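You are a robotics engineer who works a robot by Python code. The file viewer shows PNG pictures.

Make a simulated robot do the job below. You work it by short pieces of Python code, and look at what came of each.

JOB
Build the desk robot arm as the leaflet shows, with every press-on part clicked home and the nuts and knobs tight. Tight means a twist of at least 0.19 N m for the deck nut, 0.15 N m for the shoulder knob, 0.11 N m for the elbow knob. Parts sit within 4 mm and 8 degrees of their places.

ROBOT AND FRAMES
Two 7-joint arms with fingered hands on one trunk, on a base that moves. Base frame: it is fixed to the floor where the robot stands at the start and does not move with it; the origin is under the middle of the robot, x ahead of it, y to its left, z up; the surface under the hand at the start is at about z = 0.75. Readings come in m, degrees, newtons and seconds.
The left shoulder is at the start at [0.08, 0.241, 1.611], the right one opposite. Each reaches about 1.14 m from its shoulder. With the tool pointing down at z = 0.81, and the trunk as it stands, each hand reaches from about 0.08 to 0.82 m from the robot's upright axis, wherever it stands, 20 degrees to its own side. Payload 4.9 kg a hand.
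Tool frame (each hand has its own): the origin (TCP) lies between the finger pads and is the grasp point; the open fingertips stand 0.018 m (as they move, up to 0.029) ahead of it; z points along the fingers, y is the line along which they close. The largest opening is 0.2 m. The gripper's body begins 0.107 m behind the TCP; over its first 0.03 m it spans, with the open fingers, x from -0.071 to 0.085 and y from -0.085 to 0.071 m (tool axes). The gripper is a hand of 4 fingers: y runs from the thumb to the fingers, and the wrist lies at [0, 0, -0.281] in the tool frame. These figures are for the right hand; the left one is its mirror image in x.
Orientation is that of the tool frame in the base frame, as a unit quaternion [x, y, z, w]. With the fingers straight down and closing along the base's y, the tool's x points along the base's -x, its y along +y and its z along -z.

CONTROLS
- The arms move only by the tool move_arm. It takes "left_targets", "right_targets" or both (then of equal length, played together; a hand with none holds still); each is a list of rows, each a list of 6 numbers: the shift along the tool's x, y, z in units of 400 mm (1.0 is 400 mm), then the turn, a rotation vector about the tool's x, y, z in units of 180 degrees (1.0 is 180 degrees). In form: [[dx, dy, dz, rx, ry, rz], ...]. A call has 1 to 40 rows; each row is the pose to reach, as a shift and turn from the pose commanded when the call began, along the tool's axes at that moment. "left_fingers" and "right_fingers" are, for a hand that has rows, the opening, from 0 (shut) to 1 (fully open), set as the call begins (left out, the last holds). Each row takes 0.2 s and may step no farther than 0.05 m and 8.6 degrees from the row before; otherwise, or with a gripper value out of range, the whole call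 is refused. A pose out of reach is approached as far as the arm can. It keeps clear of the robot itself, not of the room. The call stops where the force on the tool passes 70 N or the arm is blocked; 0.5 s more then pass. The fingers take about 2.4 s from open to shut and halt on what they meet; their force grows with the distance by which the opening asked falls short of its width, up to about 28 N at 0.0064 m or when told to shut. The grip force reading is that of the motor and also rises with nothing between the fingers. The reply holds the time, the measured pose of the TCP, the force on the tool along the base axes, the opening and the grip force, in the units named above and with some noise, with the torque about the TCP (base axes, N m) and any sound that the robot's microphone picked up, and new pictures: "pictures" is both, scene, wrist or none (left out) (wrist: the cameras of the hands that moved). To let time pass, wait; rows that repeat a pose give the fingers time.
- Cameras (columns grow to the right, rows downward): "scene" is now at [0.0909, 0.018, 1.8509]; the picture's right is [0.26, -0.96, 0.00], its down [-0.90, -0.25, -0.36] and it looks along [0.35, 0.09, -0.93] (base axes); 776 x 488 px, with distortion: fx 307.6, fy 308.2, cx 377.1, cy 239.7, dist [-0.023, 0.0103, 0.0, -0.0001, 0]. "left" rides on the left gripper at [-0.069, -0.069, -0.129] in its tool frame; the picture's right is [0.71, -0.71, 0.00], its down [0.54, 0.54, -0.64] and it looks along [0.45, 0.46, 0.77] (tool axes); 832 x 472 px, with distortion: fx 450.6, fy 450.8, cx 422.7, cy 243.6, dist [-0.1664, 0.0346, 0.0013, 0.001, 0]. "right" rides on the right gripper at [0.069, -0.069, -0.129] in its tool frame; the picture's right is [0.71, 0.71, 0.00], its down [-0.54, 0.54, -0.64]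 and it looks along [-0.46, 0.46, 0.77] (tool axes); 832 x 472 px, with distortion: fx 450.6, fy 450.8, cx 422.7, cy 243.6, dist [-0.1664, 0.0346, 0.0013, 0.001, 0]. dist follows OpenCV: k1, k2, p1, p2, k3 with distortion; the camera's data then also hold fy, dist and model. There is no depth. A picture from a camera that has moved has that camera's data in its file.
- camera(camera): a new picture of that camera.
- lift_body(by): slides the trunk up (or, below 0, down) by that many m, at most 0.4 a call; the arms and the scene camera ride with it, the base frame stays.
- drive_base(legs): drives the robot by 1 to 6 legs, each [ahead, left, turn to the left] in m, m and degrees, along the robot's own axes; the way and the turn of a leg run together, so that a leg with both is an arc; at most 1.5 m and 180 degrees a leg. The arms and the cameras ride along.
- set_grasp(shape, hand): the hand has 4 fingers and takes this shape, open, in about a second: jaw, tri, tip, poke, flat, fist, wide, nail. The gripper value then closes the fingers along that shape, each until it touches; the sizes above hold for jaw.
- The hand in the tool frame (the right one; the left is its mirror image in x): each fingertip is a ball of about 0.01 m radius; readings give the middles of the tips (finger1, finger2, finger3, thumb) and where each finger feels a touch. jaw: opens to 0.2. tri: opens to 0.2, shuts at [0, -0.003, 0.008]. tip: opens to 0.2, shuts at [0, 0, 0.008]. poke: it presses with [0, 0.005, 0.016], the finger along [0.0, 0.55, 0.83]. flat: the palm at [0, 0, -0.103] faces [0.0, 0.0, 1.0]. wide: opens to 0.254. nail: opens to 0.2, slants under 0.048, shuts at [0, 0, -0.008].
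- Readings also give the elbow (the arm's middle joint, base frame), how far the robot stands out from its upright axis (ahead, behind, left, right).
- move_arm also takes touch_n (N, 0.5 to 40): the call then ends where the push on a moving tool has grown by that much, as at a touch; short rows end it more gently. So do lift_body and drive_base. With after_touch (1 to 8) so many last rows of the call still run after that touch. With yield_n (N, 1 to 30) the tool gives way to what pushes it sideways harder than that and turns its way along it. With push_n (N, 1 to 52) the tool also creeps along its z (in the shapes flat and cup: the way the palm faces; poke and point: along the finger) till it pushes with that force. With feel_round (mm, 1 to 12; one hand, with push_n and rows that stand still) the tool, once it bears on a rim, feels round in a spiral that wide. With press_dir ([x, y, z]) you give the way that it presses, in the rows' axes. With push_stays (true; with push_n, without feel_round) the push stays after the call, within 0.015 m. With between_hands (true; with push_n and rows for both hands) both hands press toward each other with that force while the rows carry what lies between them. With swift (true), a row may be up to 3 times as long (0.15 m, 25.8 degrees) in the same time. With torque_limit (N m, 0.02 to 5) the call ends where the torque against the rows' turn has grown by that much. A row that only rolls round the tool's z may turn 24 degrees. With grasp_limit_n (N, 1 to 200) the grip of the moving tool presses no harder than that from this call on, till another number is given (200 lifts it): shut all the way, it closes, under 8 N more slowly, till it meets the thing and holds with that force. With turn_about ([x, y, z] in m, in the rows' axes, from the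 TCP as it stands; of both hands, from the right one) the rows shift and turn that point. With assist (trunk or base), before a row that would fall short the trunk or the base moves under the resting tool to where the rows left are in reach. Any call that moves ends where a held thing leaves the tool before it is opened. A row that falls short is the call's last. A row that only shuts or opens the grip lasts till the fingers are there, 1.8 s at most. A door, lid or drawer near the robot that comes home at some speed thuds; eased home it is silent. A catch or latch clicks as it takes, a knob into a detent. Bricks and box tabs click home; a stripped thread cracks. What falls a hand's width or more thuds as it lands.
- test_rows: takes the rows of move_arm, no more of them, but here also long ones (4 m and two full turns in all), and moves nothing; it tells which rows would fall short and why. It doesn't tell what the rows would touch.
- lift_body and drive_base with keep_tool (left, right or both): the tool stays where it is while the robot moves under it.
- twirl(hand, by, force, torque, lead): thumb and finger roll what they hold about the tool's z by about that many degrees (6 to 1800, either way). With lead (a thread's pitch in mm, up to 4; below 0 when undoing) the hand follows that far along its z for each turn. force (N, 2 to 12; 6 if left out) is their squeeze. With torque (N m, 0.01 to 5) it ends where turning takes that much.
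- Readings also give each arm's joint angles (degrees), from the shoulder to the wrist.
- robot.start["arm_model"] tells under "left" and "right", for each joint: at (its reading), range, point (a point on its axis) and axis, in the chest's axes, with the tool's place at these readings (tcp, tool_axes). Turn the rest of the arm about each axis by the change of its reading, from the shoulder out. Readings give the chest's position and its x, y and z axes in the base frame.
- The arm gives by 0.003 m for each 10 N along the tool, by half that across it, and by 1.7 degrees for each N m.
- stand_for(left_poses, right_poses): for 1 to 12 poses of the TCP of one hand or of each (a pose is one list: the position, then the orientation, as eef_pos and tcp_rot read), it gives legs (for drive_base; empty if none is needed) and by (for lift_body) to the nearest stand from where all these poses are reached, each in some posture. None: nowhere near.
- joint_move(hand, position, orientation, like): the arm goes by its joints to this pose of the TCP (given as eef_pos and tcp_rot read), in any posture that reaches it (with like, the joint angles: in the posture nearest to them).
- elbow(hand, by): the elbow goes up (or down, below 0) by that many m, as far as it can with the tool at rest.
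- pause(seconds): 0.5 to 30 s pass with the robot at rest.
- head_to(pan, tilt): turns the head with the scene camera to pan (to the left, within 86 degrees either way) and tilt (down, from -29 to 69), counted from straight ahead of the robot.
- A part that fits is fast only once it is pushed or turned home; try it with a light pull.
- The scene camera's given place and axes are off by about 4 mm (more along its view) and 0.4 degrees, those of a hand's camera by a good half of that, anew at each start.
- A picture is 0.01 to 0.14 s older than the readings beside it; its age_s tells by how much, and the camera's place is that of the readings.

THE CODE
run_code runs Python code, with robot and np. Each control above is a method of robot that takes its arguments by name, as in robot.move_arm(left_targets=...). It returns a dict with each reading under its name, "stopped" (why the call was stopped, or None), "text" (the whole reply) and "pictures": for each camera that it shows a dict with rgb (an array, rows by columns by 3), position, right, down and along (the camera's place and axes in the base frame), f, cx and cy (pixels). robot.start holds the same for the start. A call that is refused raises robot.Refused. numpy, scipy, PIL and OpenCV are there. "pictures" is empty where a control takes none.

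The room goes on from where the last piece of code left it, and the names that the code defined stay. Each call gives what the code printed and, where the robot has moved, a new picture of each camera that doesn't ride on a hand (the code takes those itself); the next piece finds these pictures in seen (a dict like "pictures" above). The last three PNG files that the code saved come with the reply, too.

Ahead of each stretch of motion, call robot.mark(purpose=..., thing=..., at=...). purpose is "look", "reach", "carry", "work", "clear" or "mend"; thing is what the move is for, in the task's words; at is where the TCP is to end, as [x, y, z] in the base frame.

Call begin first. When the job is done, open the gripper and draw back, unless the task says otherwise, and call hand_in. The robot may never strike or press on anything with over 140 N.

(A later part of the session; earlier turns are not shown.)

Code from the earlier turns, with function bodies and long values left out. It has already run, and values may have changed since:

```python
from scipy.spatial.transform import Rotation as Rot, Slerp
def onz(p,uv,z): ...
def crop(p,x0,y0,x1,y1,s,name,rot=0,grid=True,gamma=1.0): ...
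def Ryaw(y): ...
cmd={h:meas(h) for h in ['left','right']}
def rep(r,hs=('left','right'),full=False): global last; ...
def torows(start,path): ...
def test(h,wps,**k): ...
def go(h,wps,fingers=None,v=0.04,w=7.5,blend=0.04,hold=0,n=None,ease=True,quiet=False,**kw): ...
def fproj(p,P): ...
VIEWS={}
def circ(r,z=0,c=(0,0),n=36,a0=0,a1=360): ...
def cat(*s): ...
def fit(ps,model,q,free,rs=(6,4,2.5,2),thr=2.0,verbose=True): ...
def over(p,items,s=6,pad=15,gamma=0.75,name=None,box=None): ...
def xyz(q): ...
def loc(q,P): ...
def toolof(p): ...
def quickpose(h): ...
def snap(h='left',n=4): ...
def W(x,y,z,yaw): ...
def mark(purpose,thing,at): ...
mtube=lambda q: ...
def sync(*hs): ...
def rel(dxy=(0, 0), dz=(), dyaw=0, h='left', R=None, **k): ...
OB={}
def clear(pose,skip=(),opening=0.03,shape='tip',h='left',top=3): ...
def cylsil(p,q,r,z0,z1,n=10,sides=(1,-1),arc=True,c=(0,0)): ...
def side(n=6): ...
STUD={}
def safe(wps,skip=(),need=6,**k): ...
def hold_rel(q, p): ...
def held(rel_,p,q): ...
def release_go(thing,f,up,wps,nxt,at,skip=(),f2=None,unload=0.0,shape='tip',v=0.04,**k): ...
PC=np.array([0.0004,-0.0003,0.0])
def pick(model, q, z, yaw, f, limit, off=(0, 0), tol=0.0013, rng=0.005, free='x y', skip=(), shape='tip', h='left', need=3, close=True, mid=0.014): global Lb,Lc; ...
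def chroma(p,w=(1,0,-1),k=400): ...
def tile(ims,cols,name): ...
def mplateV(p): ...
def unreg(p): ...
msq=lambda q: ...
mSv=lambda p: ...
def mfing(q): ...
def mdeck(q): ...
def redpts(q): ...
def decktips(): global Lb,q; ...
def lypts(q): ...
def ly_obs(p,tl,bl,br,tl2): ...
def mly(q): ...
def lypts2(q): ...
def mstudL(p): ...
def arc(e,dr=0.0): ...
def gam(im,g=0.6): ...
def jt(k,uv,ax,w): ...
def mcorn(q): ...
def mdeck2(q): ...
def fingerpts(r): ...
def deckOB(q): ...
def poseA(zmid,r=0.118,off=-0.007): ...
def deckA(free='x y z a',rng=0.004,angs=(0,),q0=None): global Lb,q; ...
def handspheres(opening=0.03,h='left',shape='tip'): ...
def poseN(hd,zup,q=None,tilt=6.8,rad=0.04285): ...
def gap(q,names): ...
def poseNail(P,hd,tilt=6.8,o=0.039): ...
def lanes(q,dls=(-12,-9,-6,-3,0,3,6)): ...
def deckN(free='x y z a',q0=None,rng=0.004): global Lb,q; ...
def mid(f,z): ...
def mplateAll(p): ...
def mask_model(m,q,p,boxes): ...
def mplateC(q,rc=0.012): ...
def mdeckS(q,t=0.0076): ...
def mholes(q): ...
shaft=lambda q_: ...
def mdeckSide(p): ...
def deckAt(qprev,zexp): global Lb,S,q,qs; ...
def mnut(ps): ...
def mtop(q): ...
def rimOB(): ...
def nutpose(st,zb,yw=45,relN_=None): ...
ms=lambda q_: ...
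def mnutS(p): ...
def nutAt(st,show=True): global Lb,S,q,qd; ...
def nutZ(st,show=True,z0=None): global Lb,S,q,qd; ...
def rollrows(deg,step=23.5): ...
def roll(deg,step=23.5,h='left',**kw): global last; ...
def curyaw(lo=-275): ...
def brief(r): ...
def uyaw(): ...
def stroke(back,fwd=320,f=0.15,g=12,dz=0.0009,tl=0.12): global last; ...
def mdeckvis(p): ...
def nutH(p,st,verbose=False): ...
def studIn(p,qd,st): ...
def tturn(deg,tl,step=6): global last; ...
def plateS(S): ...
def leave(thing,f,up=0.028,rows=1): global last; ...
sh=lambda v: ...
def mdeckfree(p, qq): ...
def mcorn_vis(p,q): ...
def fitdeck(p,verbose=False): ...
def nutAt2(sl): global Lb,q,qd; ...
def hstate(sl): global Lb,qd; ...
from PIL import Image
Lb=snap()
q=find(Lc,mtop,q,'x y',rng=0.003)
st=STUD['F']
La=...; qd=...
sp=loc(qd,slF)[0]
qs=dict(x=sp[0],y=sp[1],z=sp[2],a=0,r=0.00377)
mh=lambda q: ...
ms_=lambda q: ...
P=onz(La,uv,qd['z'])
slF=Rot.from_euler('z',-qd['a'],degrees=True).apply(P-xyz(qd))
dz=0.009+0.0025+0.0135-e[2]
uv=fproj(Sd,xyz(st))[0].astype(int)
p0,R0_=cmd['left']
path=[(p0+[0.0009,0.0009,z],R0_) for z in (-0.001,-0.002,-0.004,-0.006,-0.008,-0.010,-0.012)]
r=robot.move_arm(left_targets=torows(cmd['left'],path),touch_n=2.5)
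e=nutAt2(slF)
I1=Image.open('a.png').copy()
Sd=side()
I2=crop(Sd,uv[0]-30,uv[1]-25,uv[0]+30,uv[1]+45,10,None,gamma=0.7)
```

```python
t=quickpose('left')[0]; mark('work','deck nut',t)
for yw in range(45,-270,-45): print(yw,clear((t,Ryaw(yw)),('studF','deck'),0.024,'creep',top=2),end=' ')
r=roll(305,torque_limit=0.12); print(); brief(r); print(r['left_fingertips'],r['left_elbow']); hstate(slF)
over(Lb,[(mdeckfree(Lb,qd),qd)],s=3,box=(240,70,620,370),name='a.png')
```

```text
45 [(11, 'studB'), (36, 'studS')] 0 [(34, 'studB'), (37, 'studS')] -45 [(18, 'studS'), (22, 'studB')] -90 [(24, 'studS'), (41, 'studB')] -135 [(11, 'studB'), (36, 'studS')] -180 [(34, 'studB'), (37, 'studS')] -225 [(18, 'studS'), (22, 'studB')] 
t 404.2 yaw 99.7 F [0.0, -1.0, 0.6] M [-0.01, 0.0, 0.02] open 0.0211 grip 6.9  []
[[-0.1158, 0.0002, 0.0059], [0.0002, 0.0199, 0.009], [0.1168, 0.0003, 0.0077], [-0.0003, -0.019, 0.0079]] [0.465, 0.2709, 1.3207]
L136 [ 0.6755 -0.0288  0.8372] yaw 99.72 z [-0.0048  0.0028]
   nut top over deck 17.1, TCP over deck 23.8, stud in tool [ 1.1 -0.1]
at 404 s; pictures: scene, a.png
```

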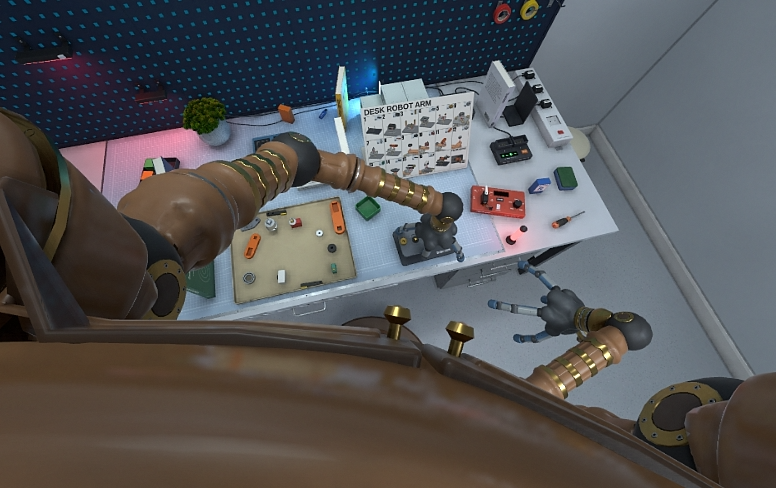

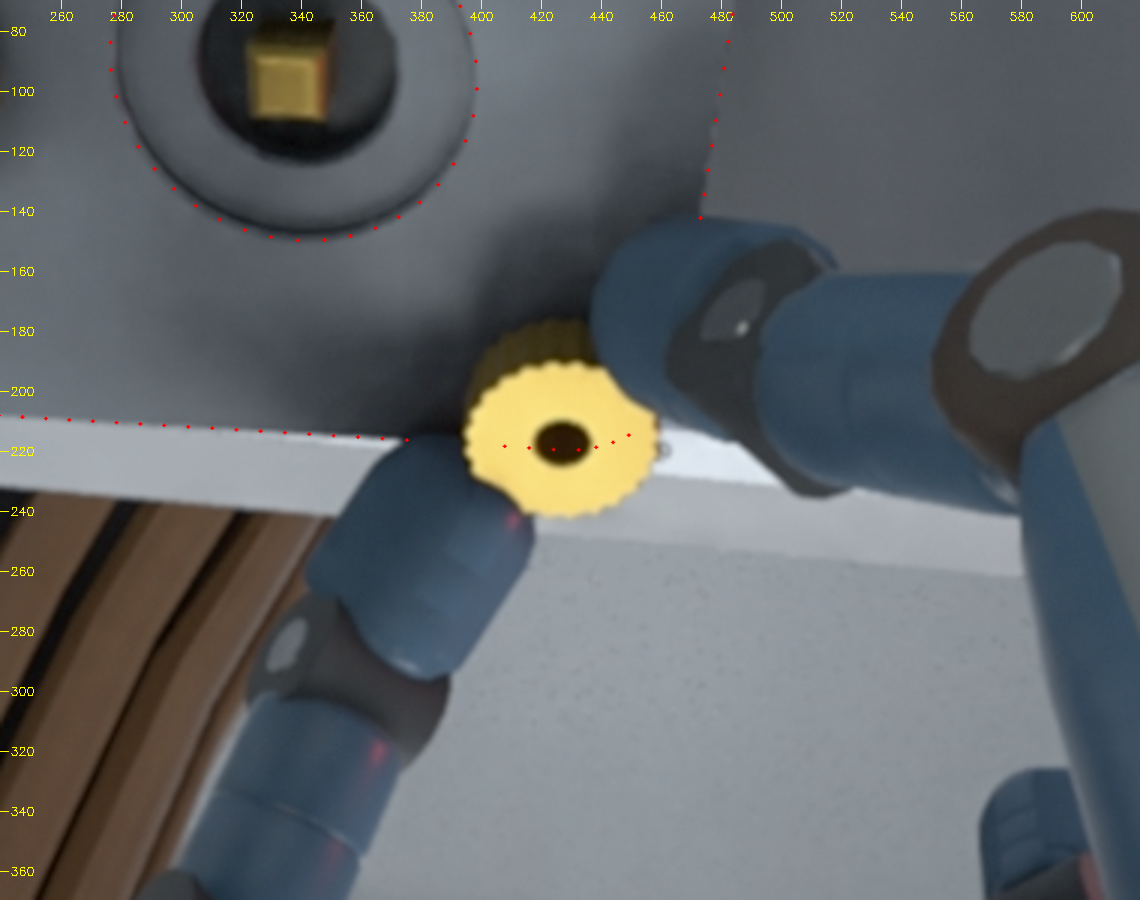

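```python
t0,Rr=quickpose('left'); sp=loc(qd,slF)[0]
r=robot.move_arm(left_targets=[[0]*6,[0,0,-0.012/0.4,0,0,-10/180],[0,0,-0.028/0.4,0,0,-18/180]][:1]+[[0,0,-0.012/0.4,0,0,-6/180],[0,0,-0.028/0.4,0,0,-12/180]],left_fingers=0.17,grasp_limit_n=200); last=r
r=robot.set_grasp(shape='jaw',hand='left'); last=r
rows=rollrows(-290)
r=robot.move_arm(left_targets=rows,left_fingers=0.18); last=r; brief(r); print(r['left_elbow'])
Lb=snap(n=2); qd=fitdeck(Lb); sp=loc(qd,slF)[0]; t,R=toolof(Lb); d=R.inv().apply(sp-t); print(d*1000)
over(Lb,[(mdeckfree(Lb,qd),qd)],s=3,box=(240,70,620,370),name='a.png')
```

```text
t 410.3 yaw 42.2 F [0.2, -0.2, 0.1] M [0.03, -0.01, 0.0] open 0.0385 grip 4.5  []
[0.2944, 0.139, 1.186]
L137 [ 0.676  -0.0286  0.8663] yaw 42.18 z [-0.0021  0.0053]
[ 1.6753 -0.4999 52.7256]
at 410 s; pictures: scene, a.png
```

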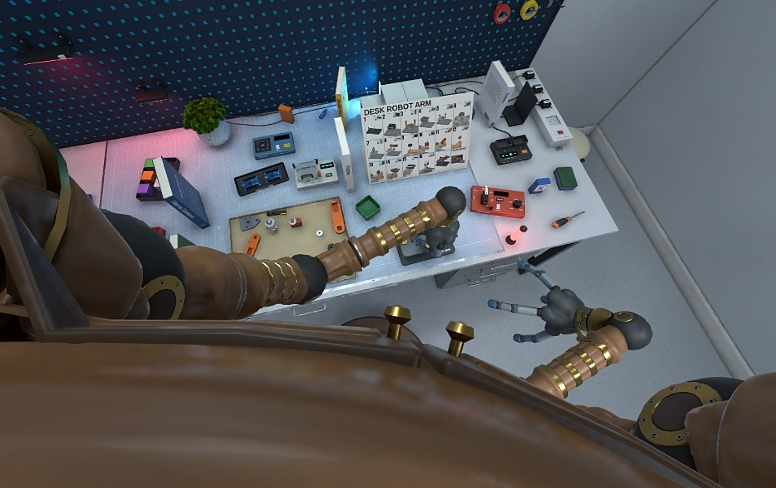

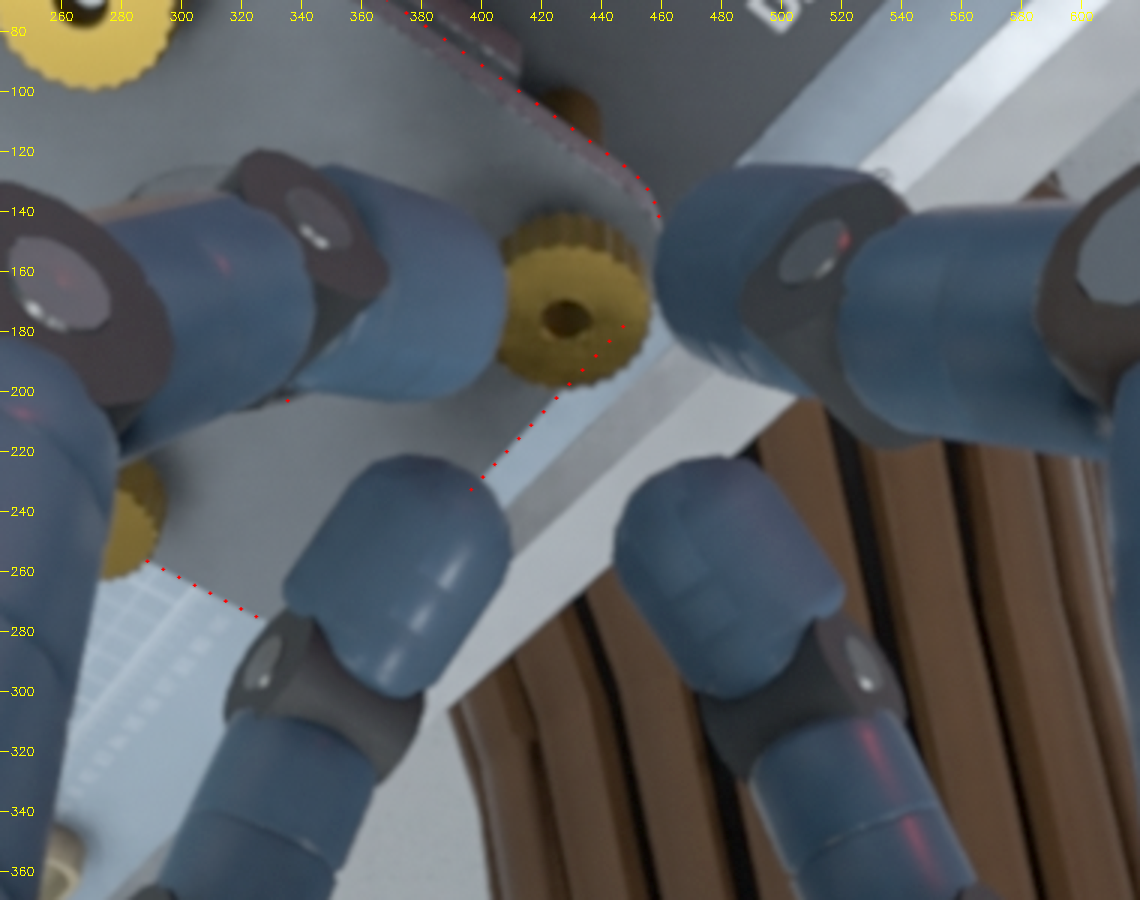

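```python
dd=d-PC*0.5; dz=d[2]-0.0232
rows=[[dd[0]*0.7/0.4,dd[1]*0.7/0.4,dz*k/0.4,0,0,0] for k in (0.3,0.65,0.9,1.0)]
r=robot.move_arm(left_targets=rows,left_fingers=0.165); last=r; brief(r); hstate(slF)
over(Lb,[(mdeckfree(Lb,qd),qd)],s=3,box=(240,70,620,370),name='a.png')
```

```text
t 411.6 yaw 42.0 F [0.5, -0.1, -0.9] M [0.05, -0.04, 0.02] open 0.0339 grip 0.1  []
L138 [ 0.6745 -0.0303  0.8353] yaw 41.97 z [-0.0007  0.0048]
   nut top over deck 17.0, TCP over deck 23.1, stud in tool [-0.3 -0.1]
at 412 s; pictures: scene, a.png
```

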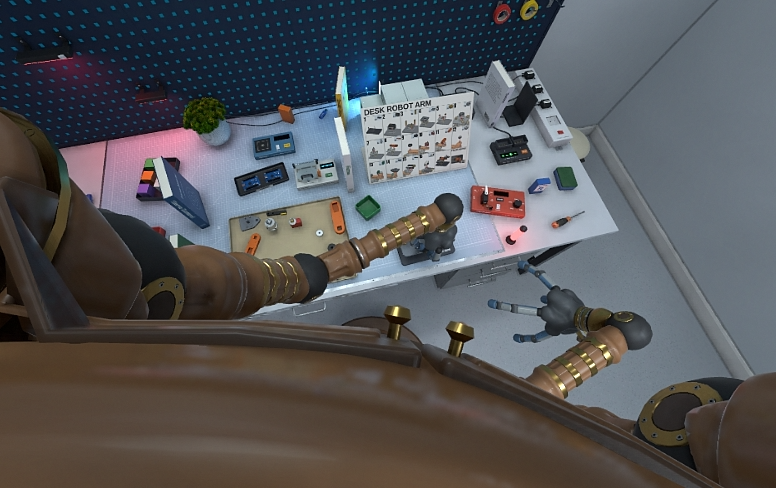

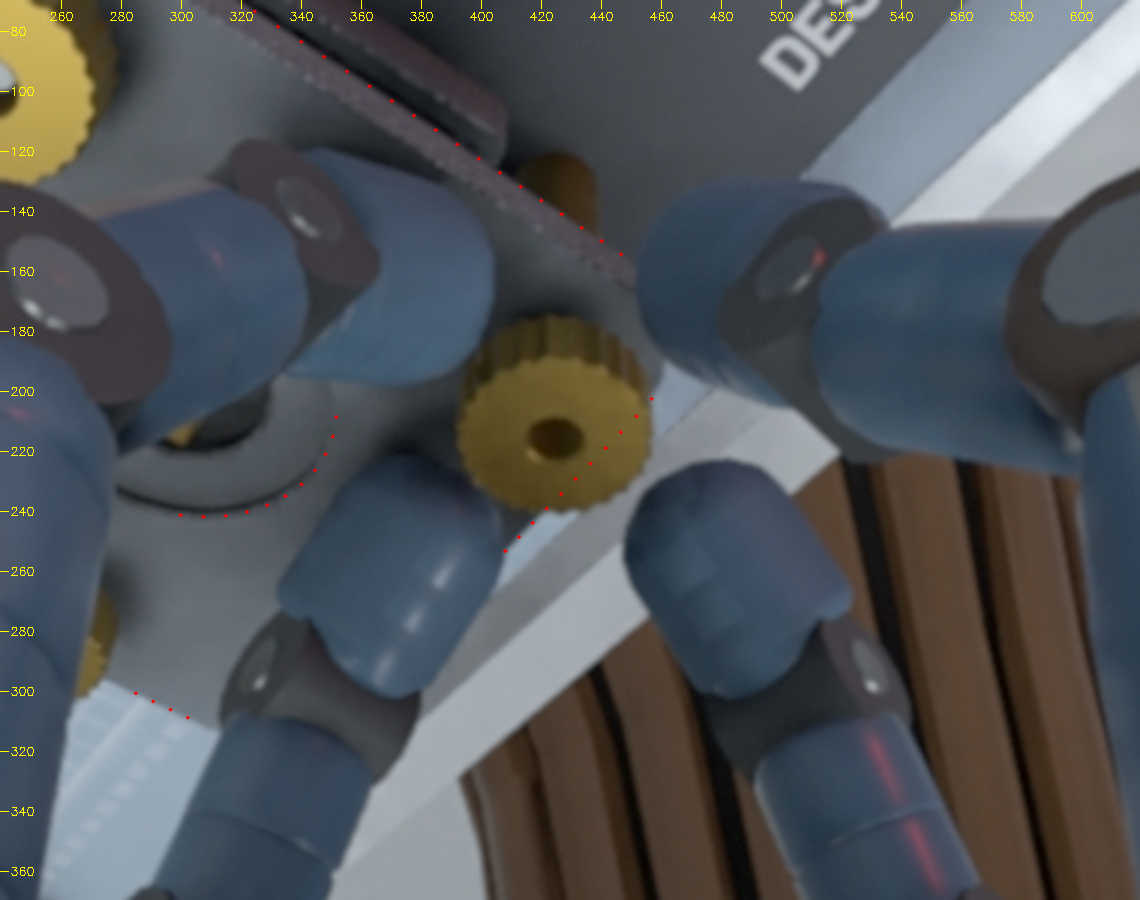

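```python
r=robot.move_arm(left_targets=[[0]*6],left_fingers=0.0,grasp_limit_n=12); last=r; print(r['left_grip_force'],r.get('left_touch'))
r=roll(300,torque_limit=0.12); brief(r); h=hstate(slF)
for i in range(2):
    if r['stopped']: break
    r=stroke(300,300,f=0.16,dz=float(np.clip(h-0.0218,0,0.0008))); h=hstate(slF)
over(Lb,[(mdeckfree(Lb,qd),qd)],s=3,box=(240,70,620,370),name='a.png')
```

```text
7.9 [[-0.0124, -0.0002, 0.009], [-0.0003, 0.0121, 0.0077], [0.0119, 0.0001, 0.0083], [0.0008, -0.0123, 0.0066]]
t 416.3 yaw 101.9 F [0.6, 1.0, -0.7] M [0.05, 0.0, 0.02] open 0.0214 grip 8.6  []
L139 [ 0.6746 -0.0292  0.8343] yaw 101.94 z [-0.0023  0.0011]
   nut top over deck 16.3, TCP over deck 22.3, stud in tool [0.9 0.2]
grip 8.7 [[-0.0132, 0.0003, 0.0079], [0.0001, 0.0119, 0.0085], [0.0121, 0.0003, 0.0078], [-0.0002, -0.0122, 0.0078]]
t 425.0 yaw 102.0 F [1.3, 1.0, 0.5] M [0.03, -0.01, -0.02] open 0.0193 grip 12.4  []
L140 [ 0.6747 -0.0297  0.8341] yaw 102.02 z [-0.0043  0.0012]
   nut top over deck 15.6, TCP over deck 22.1, stud in tool [ 0.4 -0. ]
grip 8.3 [[-0.0135, -0.0016, 0.0077], [-0.0008, 0.012, 0.0076], [0.0121, -0.0005, 0.0075], [0.0006, -0.012, 0.007]]
t 433.8 yaw 102.1 F [-0.4, -1.9, 1.8] M [-0.06, 0.07, -0.01] open 0.0203 grip 8.7  []
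L141 [ 0.6738 -0.03    0.8345] yaw 102.05 z [-0.0063  0.0014]
   nut top over deck 14.6, TCP over deck 21.6, stud in tool [ 0.2 -0.4]
at 434 s; pictures: scene, a.png
```

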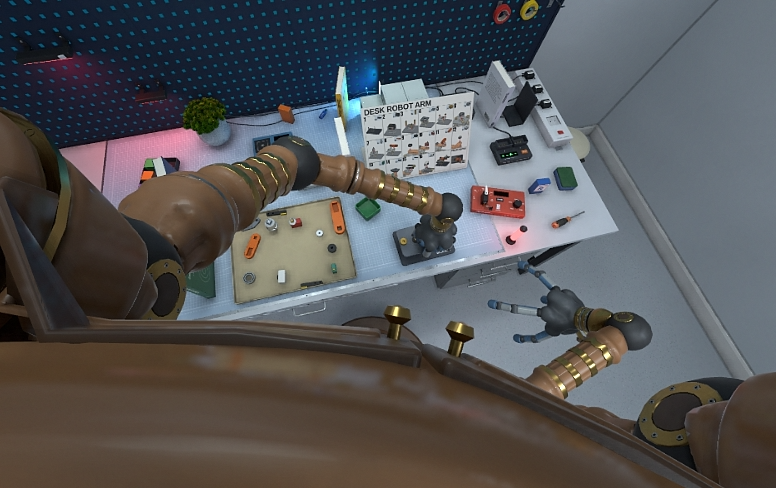

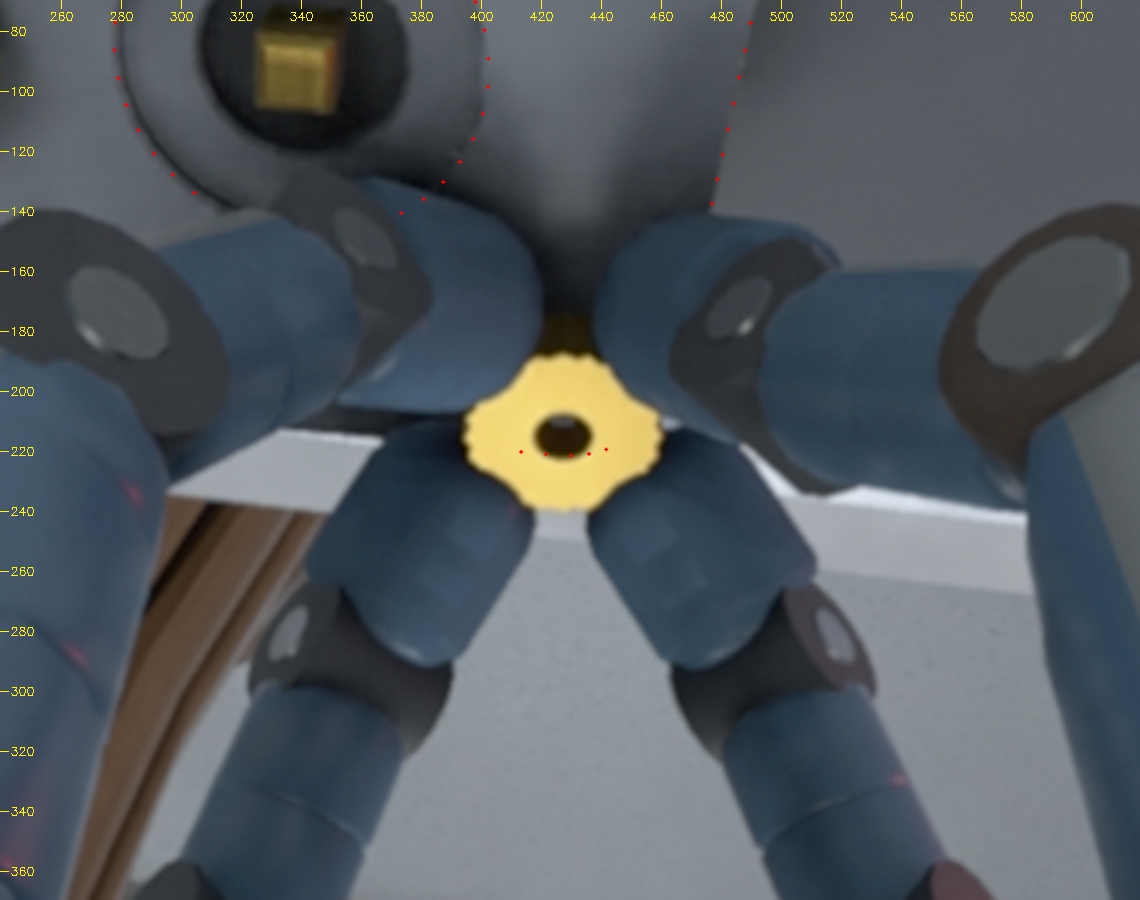

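```python
r=stroke(300,300,f=0.16,g=14,dz=0.0); h=hstate(slF)
```

```text
grip 10.2 [[-0.0124, -0.0009, 0.0084], [0.0003, 0.0117, 0.0081], [0.0122, 0.0004, 0.0084], [0.0001, -0.012, 0.0086]]
t 442.9 yaw 102.3 F [1.4, 0.2, 0.2] M [-0.02, -0.02, 0.15] open 0.0216 grip 14.2 stopped in row 14 (left hand): the torque grew by the amount asked; the commanded pose is now the measured one []
L142 [ 0.674  -0.0296  0.8339] yaw 102.26 z [-0.0034  0.0042]
   nut top over deck 13.7, TCP over deck 21.0, stud in tool [ 0.7 -0.3]
at 443 s; pictures: scene
```

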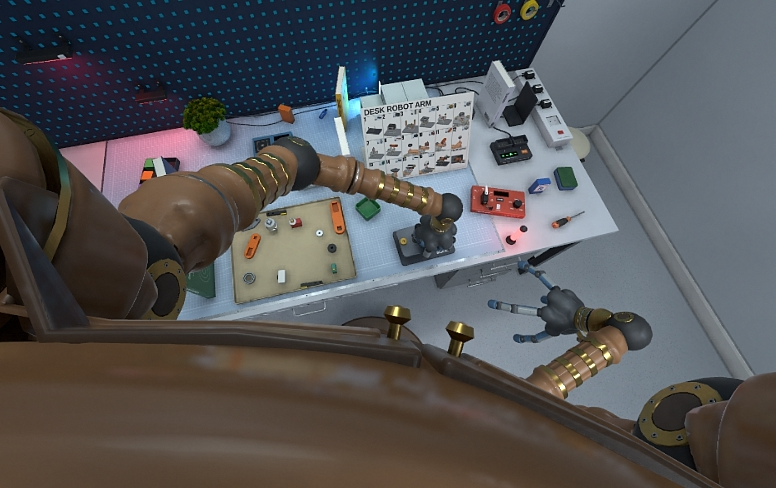

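```python
print(last["left joints allow a turn about the tool's z of"])
r=robot.move_arm(left_targets=[[0,0,0,0,0,a/180] for a in (2,4,6,8,10)],left_fingers=0.0,grasp_limit_n=19,torque_limit=0.12); last=r; brief(r); print(r['left_elbow'])
```

```text
[80.0, -320.0]
t 444.2 yaw 92.8 F [0.9, 0.9, 0.4] M [0.0, -0.01, 0.17] open 0.0216 grip 19.5  []
[0.4668, 0.2682, 1.3166]
at 444 s; pictures: scene
```

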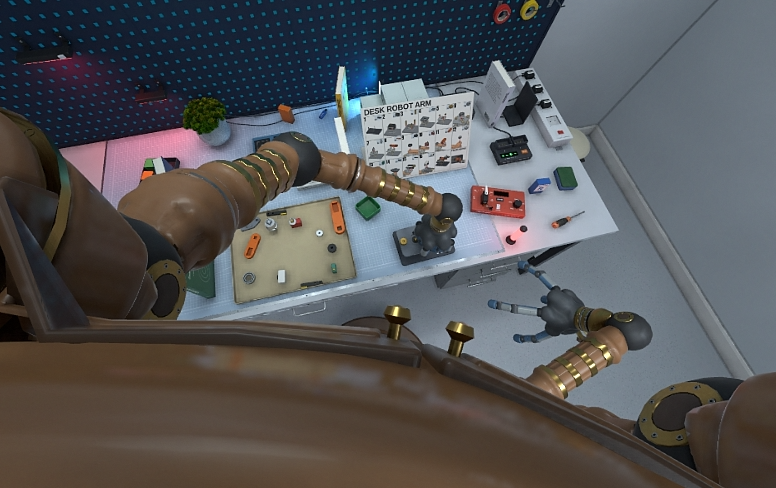

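```python
print(np.round(np.array(r['left_fingertips'])*1000,1).tolist())
r=tturn(15,0.10,step=3); print(r['left_elbow'],r["left joints allow a turn about the tool's z of"])
```

```text
[[-17.9, -1.1, 5.7], [0.0, 16.2, 7.4], [17.5, -0.8, 5.8], [-0.6, -18.3, 5.9]]
t 445.6 yaw 77.5 F [-1.4, 0.7, 0.4] M [0.01, 0.0, 0.24] open 0.0216 grip 18.8  []
  tips [[-18.1, 0.0, 5.4], [1.3, 16.3, 6.9], [17.5, -0.8, 5.8], [-0.6, -18.3, 5.9]]
[0.4771, 0.2672, 1.3279] [50.0, -340.0]
at 446 s; pictures: scene
```

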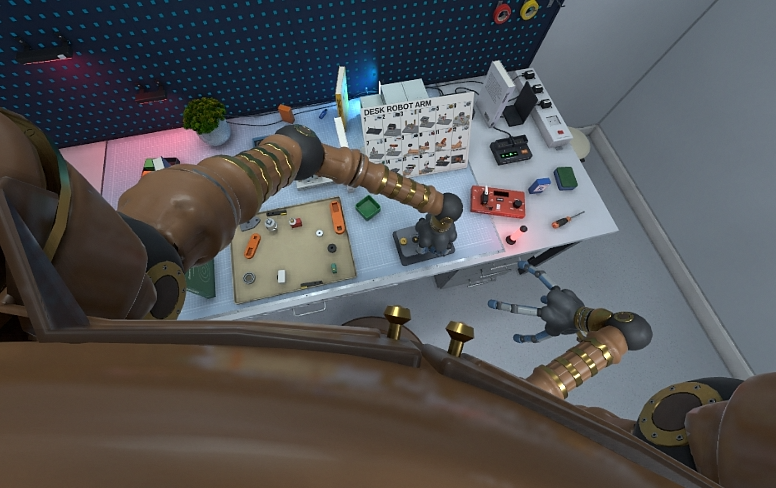

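```python
Lb=snap(); qd=fitdeck(Lb,True)
if abs(qd['a']+40)<1.2:
    r=tturn(8,0.06,step=2.7)
    r=robot.move_arm(left_targets=[[0]*6]*2); print(r['text'][:700])
    Lc=snap(); qd=fitdeck(Lc,True)
    tile([crop(Lb,340,130,520,290,4,None),crop(Lc,340,130,520,290,4,None)],2,'a.png')
```

```text
L143 [ 0.6759 -0.0292  0.8331] yaw 77.53 z [-0.0068  0.0019]
{'x': 0.67408, 'y': 0.02268, 'z': 0.81274, 'a': -40.02, 'L': 0.11111, 'W': 0.1059, 'ox': -0.00474, 'rs': 0.02198, 'rh': 0.00377, 'hs': 0.04605, 'rc': 0.01451, 'tx': 0, 'ty': 0} n 70 / 104 med 0.19 in 0.93
t 446.8 yaw 69.5 F [-1.4, -0.9, 0.1] M [0.0, 0.05, 0.3] open 0.0215 grip 19.1  []
  tips [[-18.1, 0.0, 5.4], [1.3, 16.2, 7.0], [17.2, -0.7, 7.8], [-0.6, -18.3, 5.9]]
t: 447.2
left_eef_pos: [0.6733, -0.0283, 0.8317]
left_tcp_rot: [-0.571, 0.821, 0.003, -0.001]
left_force: [-2.4, -1.7, 0.4]
left_mean force: [-1.99, -1.3, 0.18]
left_moment: [-0.03, 0.04, 0.28]
left_opening: 0.0215
left_grip_force: 19.1
left_shape: jaw
left_fingertips: [[-0.0181, 0.0, 0.0054], [0.0013, 0.0162, 0.007], [0.0172, -0.0007, 0.0078], [-0.0006, -0.0183, 0.0059]]
left_touch: [[-0.0118, -0.0005, 0.0064], [0.0005, 0.0122, 0.0077], [0.012, -0.0004, 0.0066], [0.001, -0.0127, 0.0059]]
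left_joint angles: [10.6, 53.8, -116.1, 76.2, 56.1, -61.3, -137.1]
left_elbow: [0.4858, 0.266, 1.3355]
right_eef_pos: [0.641, -0.3597, 0.9218]
right_tcp_rot: [-0.31, 0.907, 0.255, 0.127]
right_force: [0.5, 
L144 [ 0.6742 -0.0285  0.8326] yaw 69.59 z [-0.005   0.0032]
{'x': 0.67225, 'y': 0.02311, 'z': 0.81222, 'a': -40.14, 'L': 0.11111, 'W': 0.1059, 'ox': -0.00474, 'rs': 0.02198, 'rh': 0.00377, 'hs': 0.04605, 'rc': 0.01451, 'tx': 0, 'ty': 0} n 69 / 97 med 0.11 in 0.99
at 447 s; pictures: scene, a.png
```

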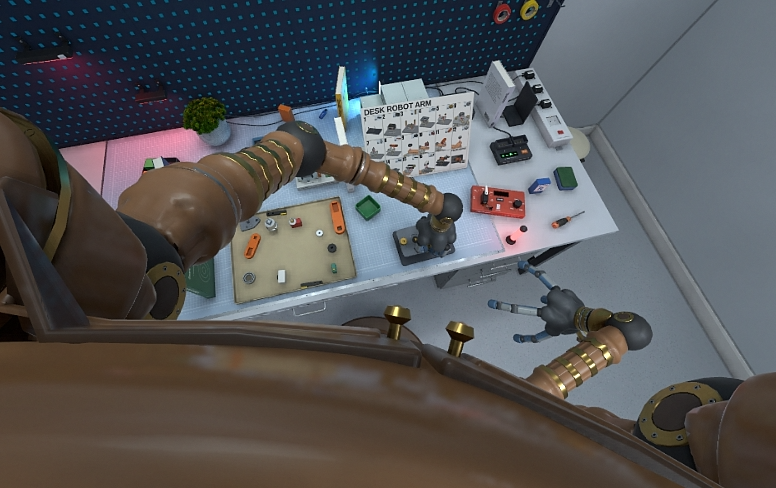

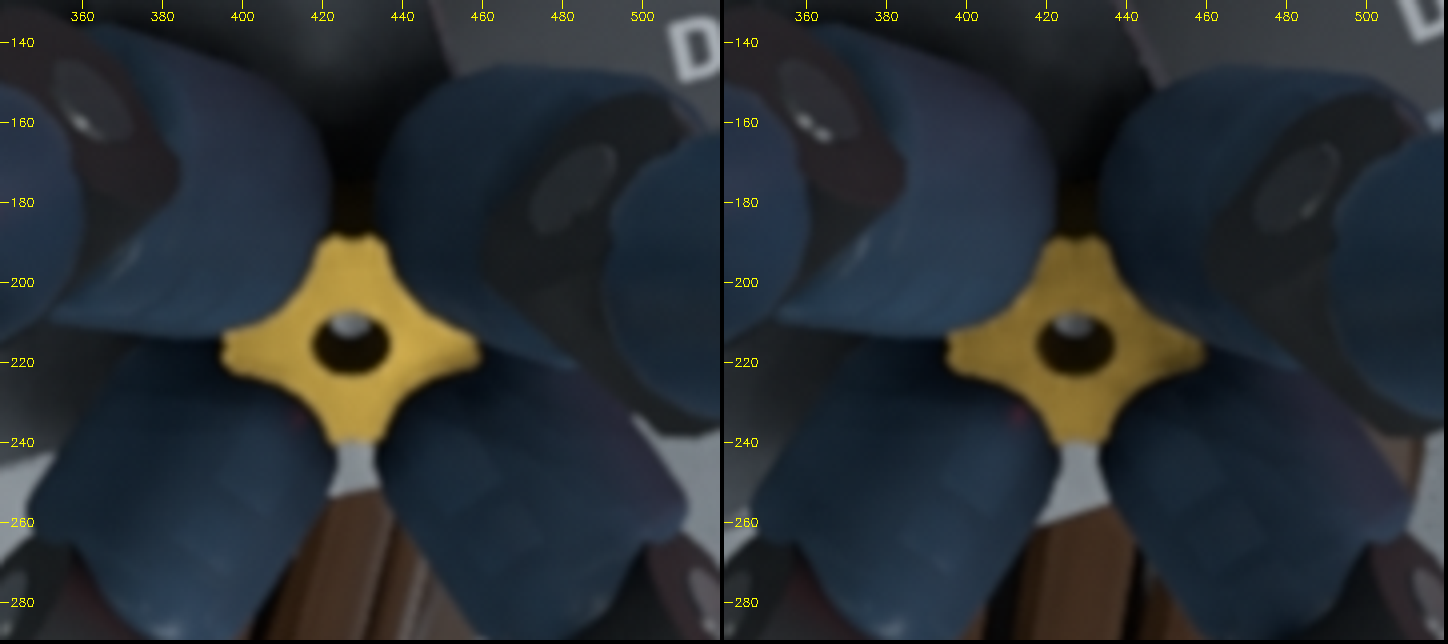

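```python
OB['studF']=np.array([[STUD['F']['x'],STUD['F']['y'],0.0125,0.8275]])
for nm in ['L128','L129','L131']:
    p=VIEWS[nm]
    c=onz(p,{'L128':(498.5,257.5),'L129':(514,290),'L131':(512.5,302)}[nm],0.768)
    q=dict(x=c[0],y=c[1],z=0.768,a=0,r=0.0205,ri=0.0125)
    q=fit(p,mtube,q,'x y r ri',rs=(3,2,1.5))
    mb=lambda qq: cat(mtube(qq),cylsil(p,qq,qq['r'],0,-qq['h'],n=6))
    q=fit(p,mb,dict(q,h=0.015),'x y r ri h',rs=(3,2,1.5))
    I=over(p,[(mb,q)],s=6,pad=12); I.save({'L128':'a.png','L129':'b.png','L131':'c.png'}[nm])
qBr=q
```

```text
{'x': 0.21747, 'y': 0.43862, 'z': 0.768, 'a': 0, 'r': 0.01939, 'ri': 0.01334} n 54 / 60 med 0.34 in 0.80
{'x': 0.21748, 'y': 0.4386, 'z': 0.768, 'a': 0, 'r': 0.01941, 'ri': 0.01334, 'h': 0.01601} n 67 / 82 med 0.41 in 0.75
{'x': 0.21576, 'y': 0.43795, 'z': 0.768, 'a': 0, 'r': 0.01922, 'ri': 0.01365} n 48 / 60 med 0.34 in 0.73
{'x': 0.21579, 'y': 0.43785, 'z': 0.768, 'a': 0, 'r': 0.01925, 'ri': 0.01372, 'h': 0.0164} n 63 / 82 med 0.40 in 0.76
{'x': 0.21697, 'y': 0.43777, 'z': 0.768, 'a': 0, 'r': 0.01938, 'ri': 0.01328} n 50 / 60 med 0.44 in 0.80
{'x': 0.21725, 'y': 0.43758, 'z': 0.768, 'a': 0, 'r': 0.01925, 'ri': 0.01327, 'h': 0.01571} n 69 / 82 med 0.53 in 0.70
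at 447 s; pictures: a.png, b.png, c.png
```

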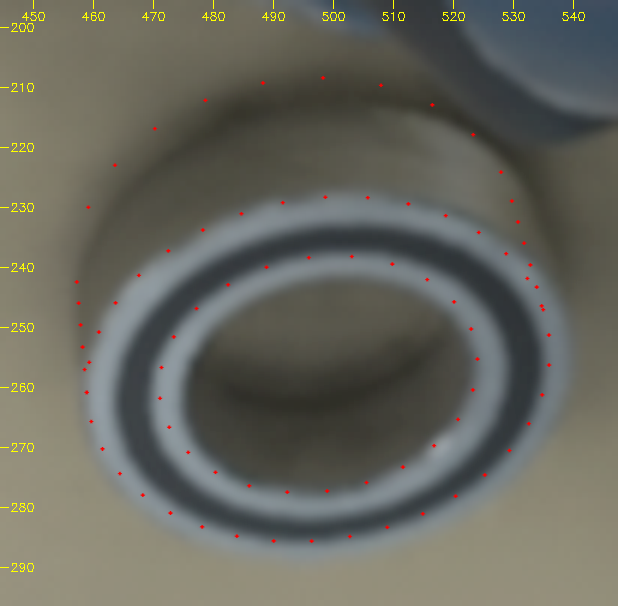

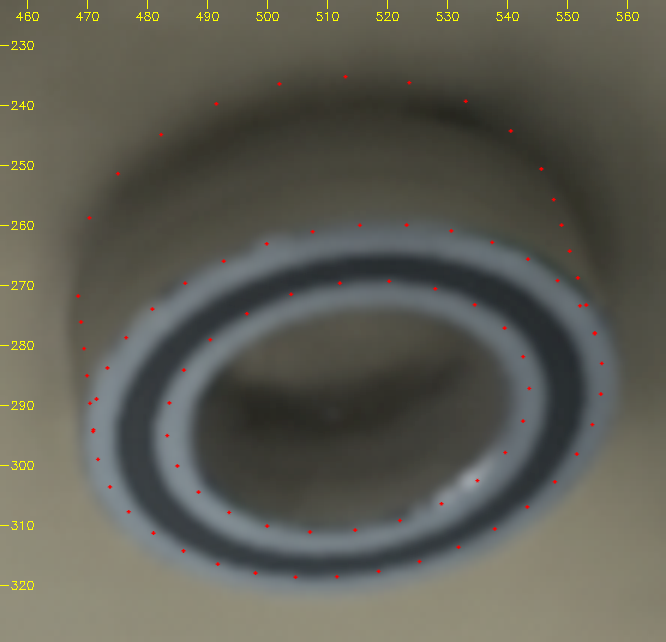

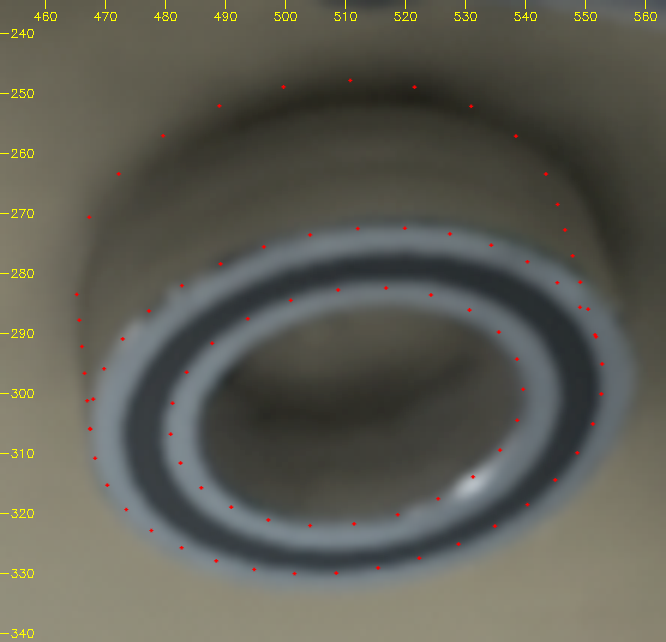

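```python
def mbrg(q): return cat(*[circ(q['r']*k,0,n=28,a0=i*3,a1=360+i*3) for i,k in enumerate((1,q['k1'],q['k2'],q['k3']))])
ims=[]
for nm,cc in [('L128',(499,258)),('L129',(514,291)),('L131',(513,303))]:
    p=VIEWS[nm]; c=onz(p,cc,0.767)
    q=dict(x=c[0],y=c[1],z=0.767,a=0,r=0.0207,k1=0.88,k2=0.73,k3=0.61)
    q=fit(p,mbrg,q,'x y r',rs=(1.5,1.2,1),verbose=False)
    q=fit(p,mbrg,q,'x y r k1 k2 k3',rs=(1.5,1.2,1))
    mb=lambda qq: cylsil(p,qq,qq['r'],0,-0.0137,n=6)
    ims.append(over(p,[(mbrg,q),(mb,q)],s=6,pad=12))
tile(ims,3,'a.png'); qBr=q
sync('left'); p0,R0_=cmd['left']
for yw in (-135,-120,-100,-90):
    wps=[(p0+[0,0,0.03],R0_),W(0.60,0.10,0.90,-250),W(0.42,0.28,0.90,-180),W(qBr['x'],qBr['y'],0.86,yw),W(qBr['x'],qBr['y'],0.775,yw)]
    test('left',wps,w=8.3)
for yw in range(-270,-80,10):
    P=W(qBr['x'],qBr['y'],0.7755,yw); print(yw,clear(P,('brg',),0.054,'tip',top=2),clear(P,('brg',),0.04,'creep',top=2),clear(W(qBr['x'],qBr['y'],0.760,yw),('brg',),0.047,'nailsq',top=2))
```

```text
{'x': 0.21961, 'y': 0.44007, 'z': 0.767, 'a': 0, 'r': 0.02044, 'k1': 0.88668, 'k2': 0.7368, 'k3': 0.61335} n 102 / 112 med 0.08 in 0.95
{'x': 0.21818, 'y': 0.43876, 'z': 0.767, 'a': 0, 'r': 0.02035, 'k1': 0.8862, 'k2': 0.73519, 'k3': 0.61478} n 100 / 112 med 0.10 in 0.99
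{'x': 0.21933, 'y': 0.43934, 'z': 0.767, 'a': 0, 'r': 0.02049, 'k1': 0.88523, 'k2': 0.73394, 'k3': 0.61451} n 97 / 112 med 0.09 in 0.98
25 left hand would fall short: row 22, 23, 24, 25 (row 22: joint 1, 3 at its end (1 is at the shoulder); short by 0.025 m and 4.0 degrees; another posture of the arm reaches the last pose; with assist the robot looks for a place from which the rows are in reach)
left fingertips at the last pose, as now bent (base frame): [[0.208, 0.429, 0.768], [0.234, 0.43, 0.767], [0.232, 0.454, 0.767], [0.208, 0.454, 0.768]]
26 left hand would fall short: row 23, 24, 25, 26 (row 23: joint 1, 3 at its end (1 is at the shoulder); short by 0.021 m and 4.0 degrees; another posture of the arm reaches the last pose; with assist the robot looks for a place from which the rows are in reach)
left fingertips at the last pose, as now bent (base frame): [[0.212, 0.426, 0.768], [0.236, 0.434, 0.767], [0.229, 0.457, 0.767], [0.206, 0.451, 0.768]]
28 left hand would fall short: row 24, 25, 26, 27, 28 (row 24: joint 1, 3, 7 at its end (1 is at the shoulder); short by 0.015 m and 190.0 degrees; another posture of the arm reaches the last pose; with assist the robot looks for a place from which the rows are in reach)
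left fingertips at the last pose, as now bent (base frame): [[0.218, 0.424, 0.768], [0.238, 0.439, 0.767], [0.223, 0.458, 0.767], [0.203, 0.445, 0.768]]
30 left hand would fall short: row 25, 26, 27, 28, 29, 30 (row 25: joint 3, 7 at its end (1 is at the shoulder); short by 0.013 m and 185.0 degrees; another posture of the arm reaches the last pose; with assist the robot looks for a place from which the rows are in reach)
left fingertips at the last pose, as now bent (base frame): [[0.221, 0.423, 0.768], [0.238, 0.442, 0.767], [0.22, 0.458, 0.767], [0.203, 0.442, 0.768]]
-270 [(5, 'rim'), (18, 'greenbook')] [(-7, 'rim'), (18, 'greenbook')] [(-7, 'rim'), (19, 'greenbook')]
-260 [(1, 'greenbook'), (3, 'rim')] [(1, 'greenbook'), (2, 'rim')] [(-9, 'rim'), (2, 'greenbook')]
-250 [(-13, 'greenbook'), (-1, 'cam')] [(-13, 'greenbook'), (-2, 'cam')] [(-12, 'greenbook'), (-3, 'cam')]
-240 [(-23, 'greenbook'), (-9, 'cam')] [(-23, 'greenbook'), (-10, 'cam')] [(-22, 'greenbook'), (-13, 'cam')]
-230 [(-22, 'greenbook'), (-9, 'cam')] [(-22, 'greenbook'), (-11, 'cam')] [(-21, 'greenbook'), (-13, 'cam')]
-220 [(-21, 'greenbook'), (-6, 'cam')] [(-21, 'greenbook'), (-7, 'cam')] [(-20, 'greenbook'), (-9, 'cam')]
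-210 [(-20, 'greenbook'), (14, 'cam')] [(-20, 'greenbook'), (11, 'cam')] [(-19, 'greenbook'), (11, 'cam')]
-200 [(3, 'greenbook'), (25, 'rim')] [(3, 'greenbook'), (17, 'rim')] [(3, 'greenbook'), (18, 'rim')]
-190 [(-3, 'greenbook'), (24, 'rim')] [(-3, 'greenbook'), (8, 'rim')] [(-3, 'greenbook'), (12, 'rim')]
-180 [(-5, 'greenbook'), (12, 'rim')] [(-5, 'greenbook'), (-3, 'rim')] [(-5, 'greenbook'), (1, 'rim')]
-170 [(-5, 'greenbook'), (10, 'rim')] [(-6, 'rim'), (-5, 'greenbook')] [(-5, 'greenbook'), (-3, 'rim')]
-160 [(-1, 'greenbook'), (11, 'fore')] [(-1, 'greenbook'), (3, 'rim')] [(-1, 'greenbook'), (8, 'rim')]
-150 [(-2, 'fore'), (11, 'greenbook')] [(-11, 'fore'), (11, 'greenbook')] [(-12, 'fore'), (10, 'rim')]
-140 [(-2, 'fore'), (16, 'rim')] [(-11, 'fore'), (15, 'rim')] [(-21, 'fore'), (8, 'rim')]
-130 [(1, 'fore'), (15, 'rim')] [(-11, 'fore'), (17, 'rim')] [(-8, 'fore'), (8, 'rim')]
-120 [(16, 'rim'), (17, 'fore')] [(6, 'fore'), (14, 'rim')] [(8, 'fore'), (9, 'rim')]
-110 [(17, 'rim'), (33, 'fore')] [(9, 'rim'), (23, 'fore')] [(10, 'rim'), (25, 'fore')]
-100 [(3, 'rim'), (40, 'greenbook')] [(0, 'rim'), (40, 'greenbook')] [(-6, 'rim'), (41, 'greenbook')]
-90 [(5, 'rim'), (18, 'greenbook')] [(-7, 'rim'), (18, 'greenbook')] [(-7, 'rim'), (19, 'greenbook')]
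at 447 s; pictures: scene, a.png
```

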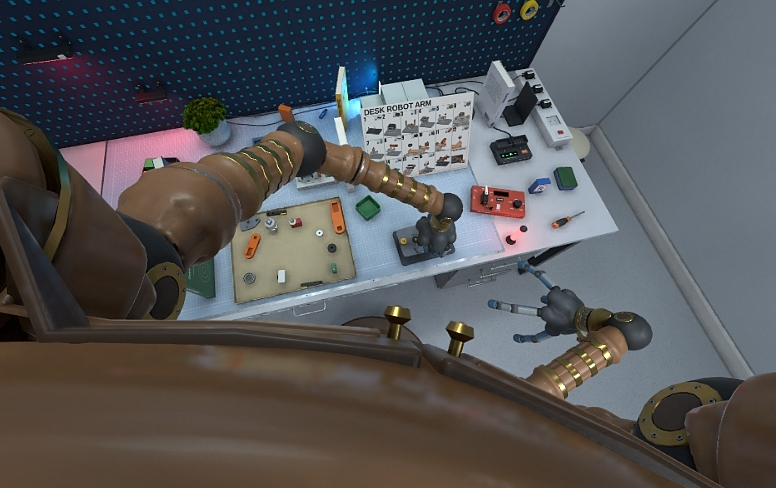

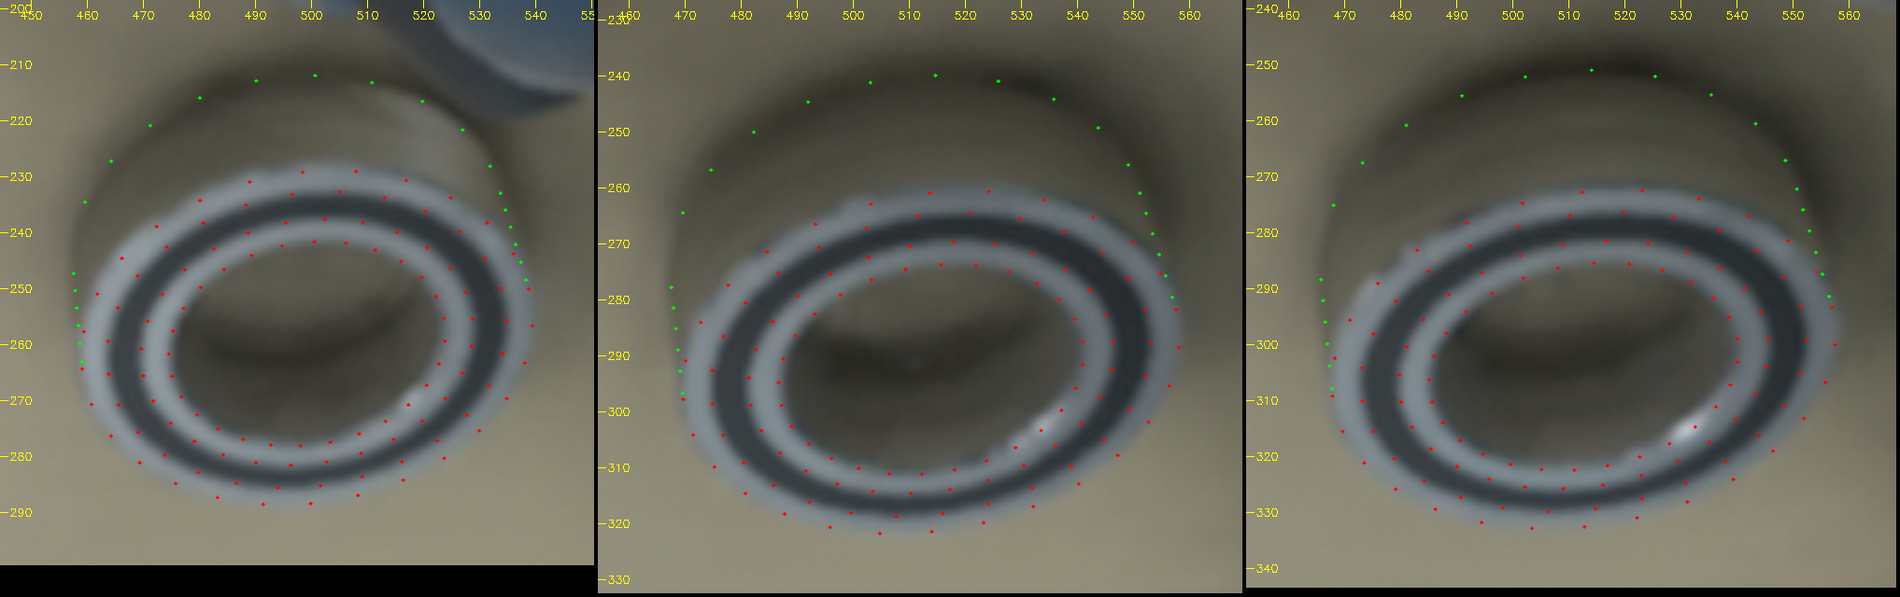

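```python
qBr=dict(qBr,x=0.2193,y=0.4394,k1=0.886,k2=0.735,k3=0.614,r=0.0205)
OB['brg']=np.array([[qBr['x'],qBr['y'],0.0205,0.767]])
E=[W(qBr['x'],qBr['y'],0.86,-115),W(qBr['x'],qBr['y'],0.775,-115)]
for mid in ([W(0.62,0.02,0.89,-220),W(0.48,0.16,0.90,-140)],[W(0.64,0.0,0.89,-200),W(0.55,0.1,0.90,-110)],[W(0.64,0.0,0.89,-200),W(0.58,0.06,0.90,-90),W(0.4,0.25,0.9,-100)]):
    test('left',[(p0+[0,0,0.03],R0_)]+mid+E,w=8.3)
```

```text
33 left hand would fall short: row 30, 31, 32, 33 (row 30: joint 1, 3 at its end (1 is at the shoulder); short by 0.037 m and 2.0 degrees; another posture of the arm reaches the last pose; with assist the robot looks for a place from which the rows are in reach)
left fingertips at the last pose, as now bent (base frame): [[0.213, 0.425, 0.768], [0.237, 0.435, 0.767], [0.227, 0.457, 0.767], [0.205, 0.449, 0.768]]
39 left hand would fall short: row 24, 25, 36, 37, 38, 39 (row 24: joint 3, 7 at its end (1 is at the shoulder); short by 0.007 m and 116.0 degrees; another posture of the arm reaches the last pose; with assist the robot looks for a place from which the rows are in reach)
left fingertips at the last pose, as now bent (base frame): [[0.213, 0.425, 0.768], [0.237, 0.435, 0.767], [0.227, 0.457, 0.767], [0.205, 0.449, 0.768]]
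42 left hand would fall short: row 24, 25, 26, 27, 28, 29, 30, 31, 32, 33, 34, 35, 36, 37, 39, 40 (row 24: joint 3, 7 at its end (1 is at the shoulder); short by 0.003 m and 106.0 degrees; another posture of the arm reaches the last pose; with assist the robot looks for a place from which the rows are in reach)
left fingertips at the last pose, as now bent (base frame): [[0.213, 0.425, 0.802], [0.237, 0.435, 0.801], [0.227, 0.457, 0.801], [0.205, 0.449, 0.802]]
at 447 s; pictures: scene
```

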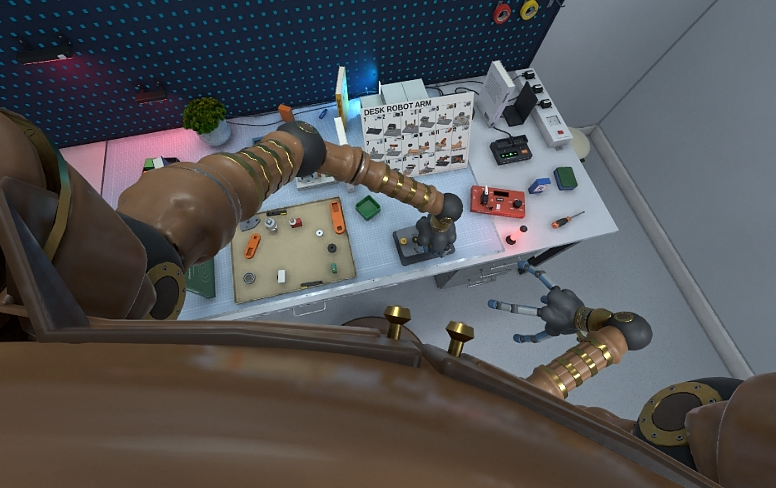

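```python
u=leave('deck nut',0.17)
mark('reach','bearing',[qBr['x'],qBr['y'],0.775])
wps=[u,W(0.62,0.02,0.89,-255),W(0.50,0.15,0.90,-175)]
safe(wps,('studF','deck'),opening=0.034,shape='jaw',blend=0.02)
r=go('left',wps,v=0.04,w=8.3,blend=0.02); print(r['left_joint angles'],r['left_elbow'])
r=robot.set_grasp(shape='tip',hand='left'); last=r; print(r['left_joint angles'],r['left_elbow']); sync('left')
test('left',[W(0.33,0.32,0.89,-135)]+E,w=8.3)
```

```text
clearance [(21, 'studB'), (35, 'studS'), (116, 'green'), (116, 'rim')]
t 452.8 stopped: None
left [0.4979 0.1511 0.8992] yaw -175.07 z [ 0.0023 -0.0059 -1.    ] F [0.2, 0.8, 0.2] M [0.05, 0.01, 0.01] open 0.0348 grip 0.0
  > left joints allow a turn about the tool's z of: [170.0, -240.0]
[70.1, 45.1, -130.7, 112.5, 33.0, -80.8, -40.5] [0.1932, 0.4198, 1.2796]
[70.1, 45.1, -130.7, 112.5, 33.0, -80.8, -40.5] [0.1932, 0.4198, 1.2796]
15 left hand would fall short: row 11, 12, 13, 14, 15 (row 11: joint 1, 3 at its end (1 is at the shoulder); short by 0.025 m and 3.0 degrees; another posture of the arm reaches the last pose; with assist the robot looks for a place from which the rows are in reach)
left fingertips at the last pose, as now bent (base frame): [[0.156, 0.308, 0.786], [0.316, 0.393, 0.765], [0.278, 0.57, 0.785], [0.117, 0.486, 0.765]]
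at 454 s; pictures: scene
```

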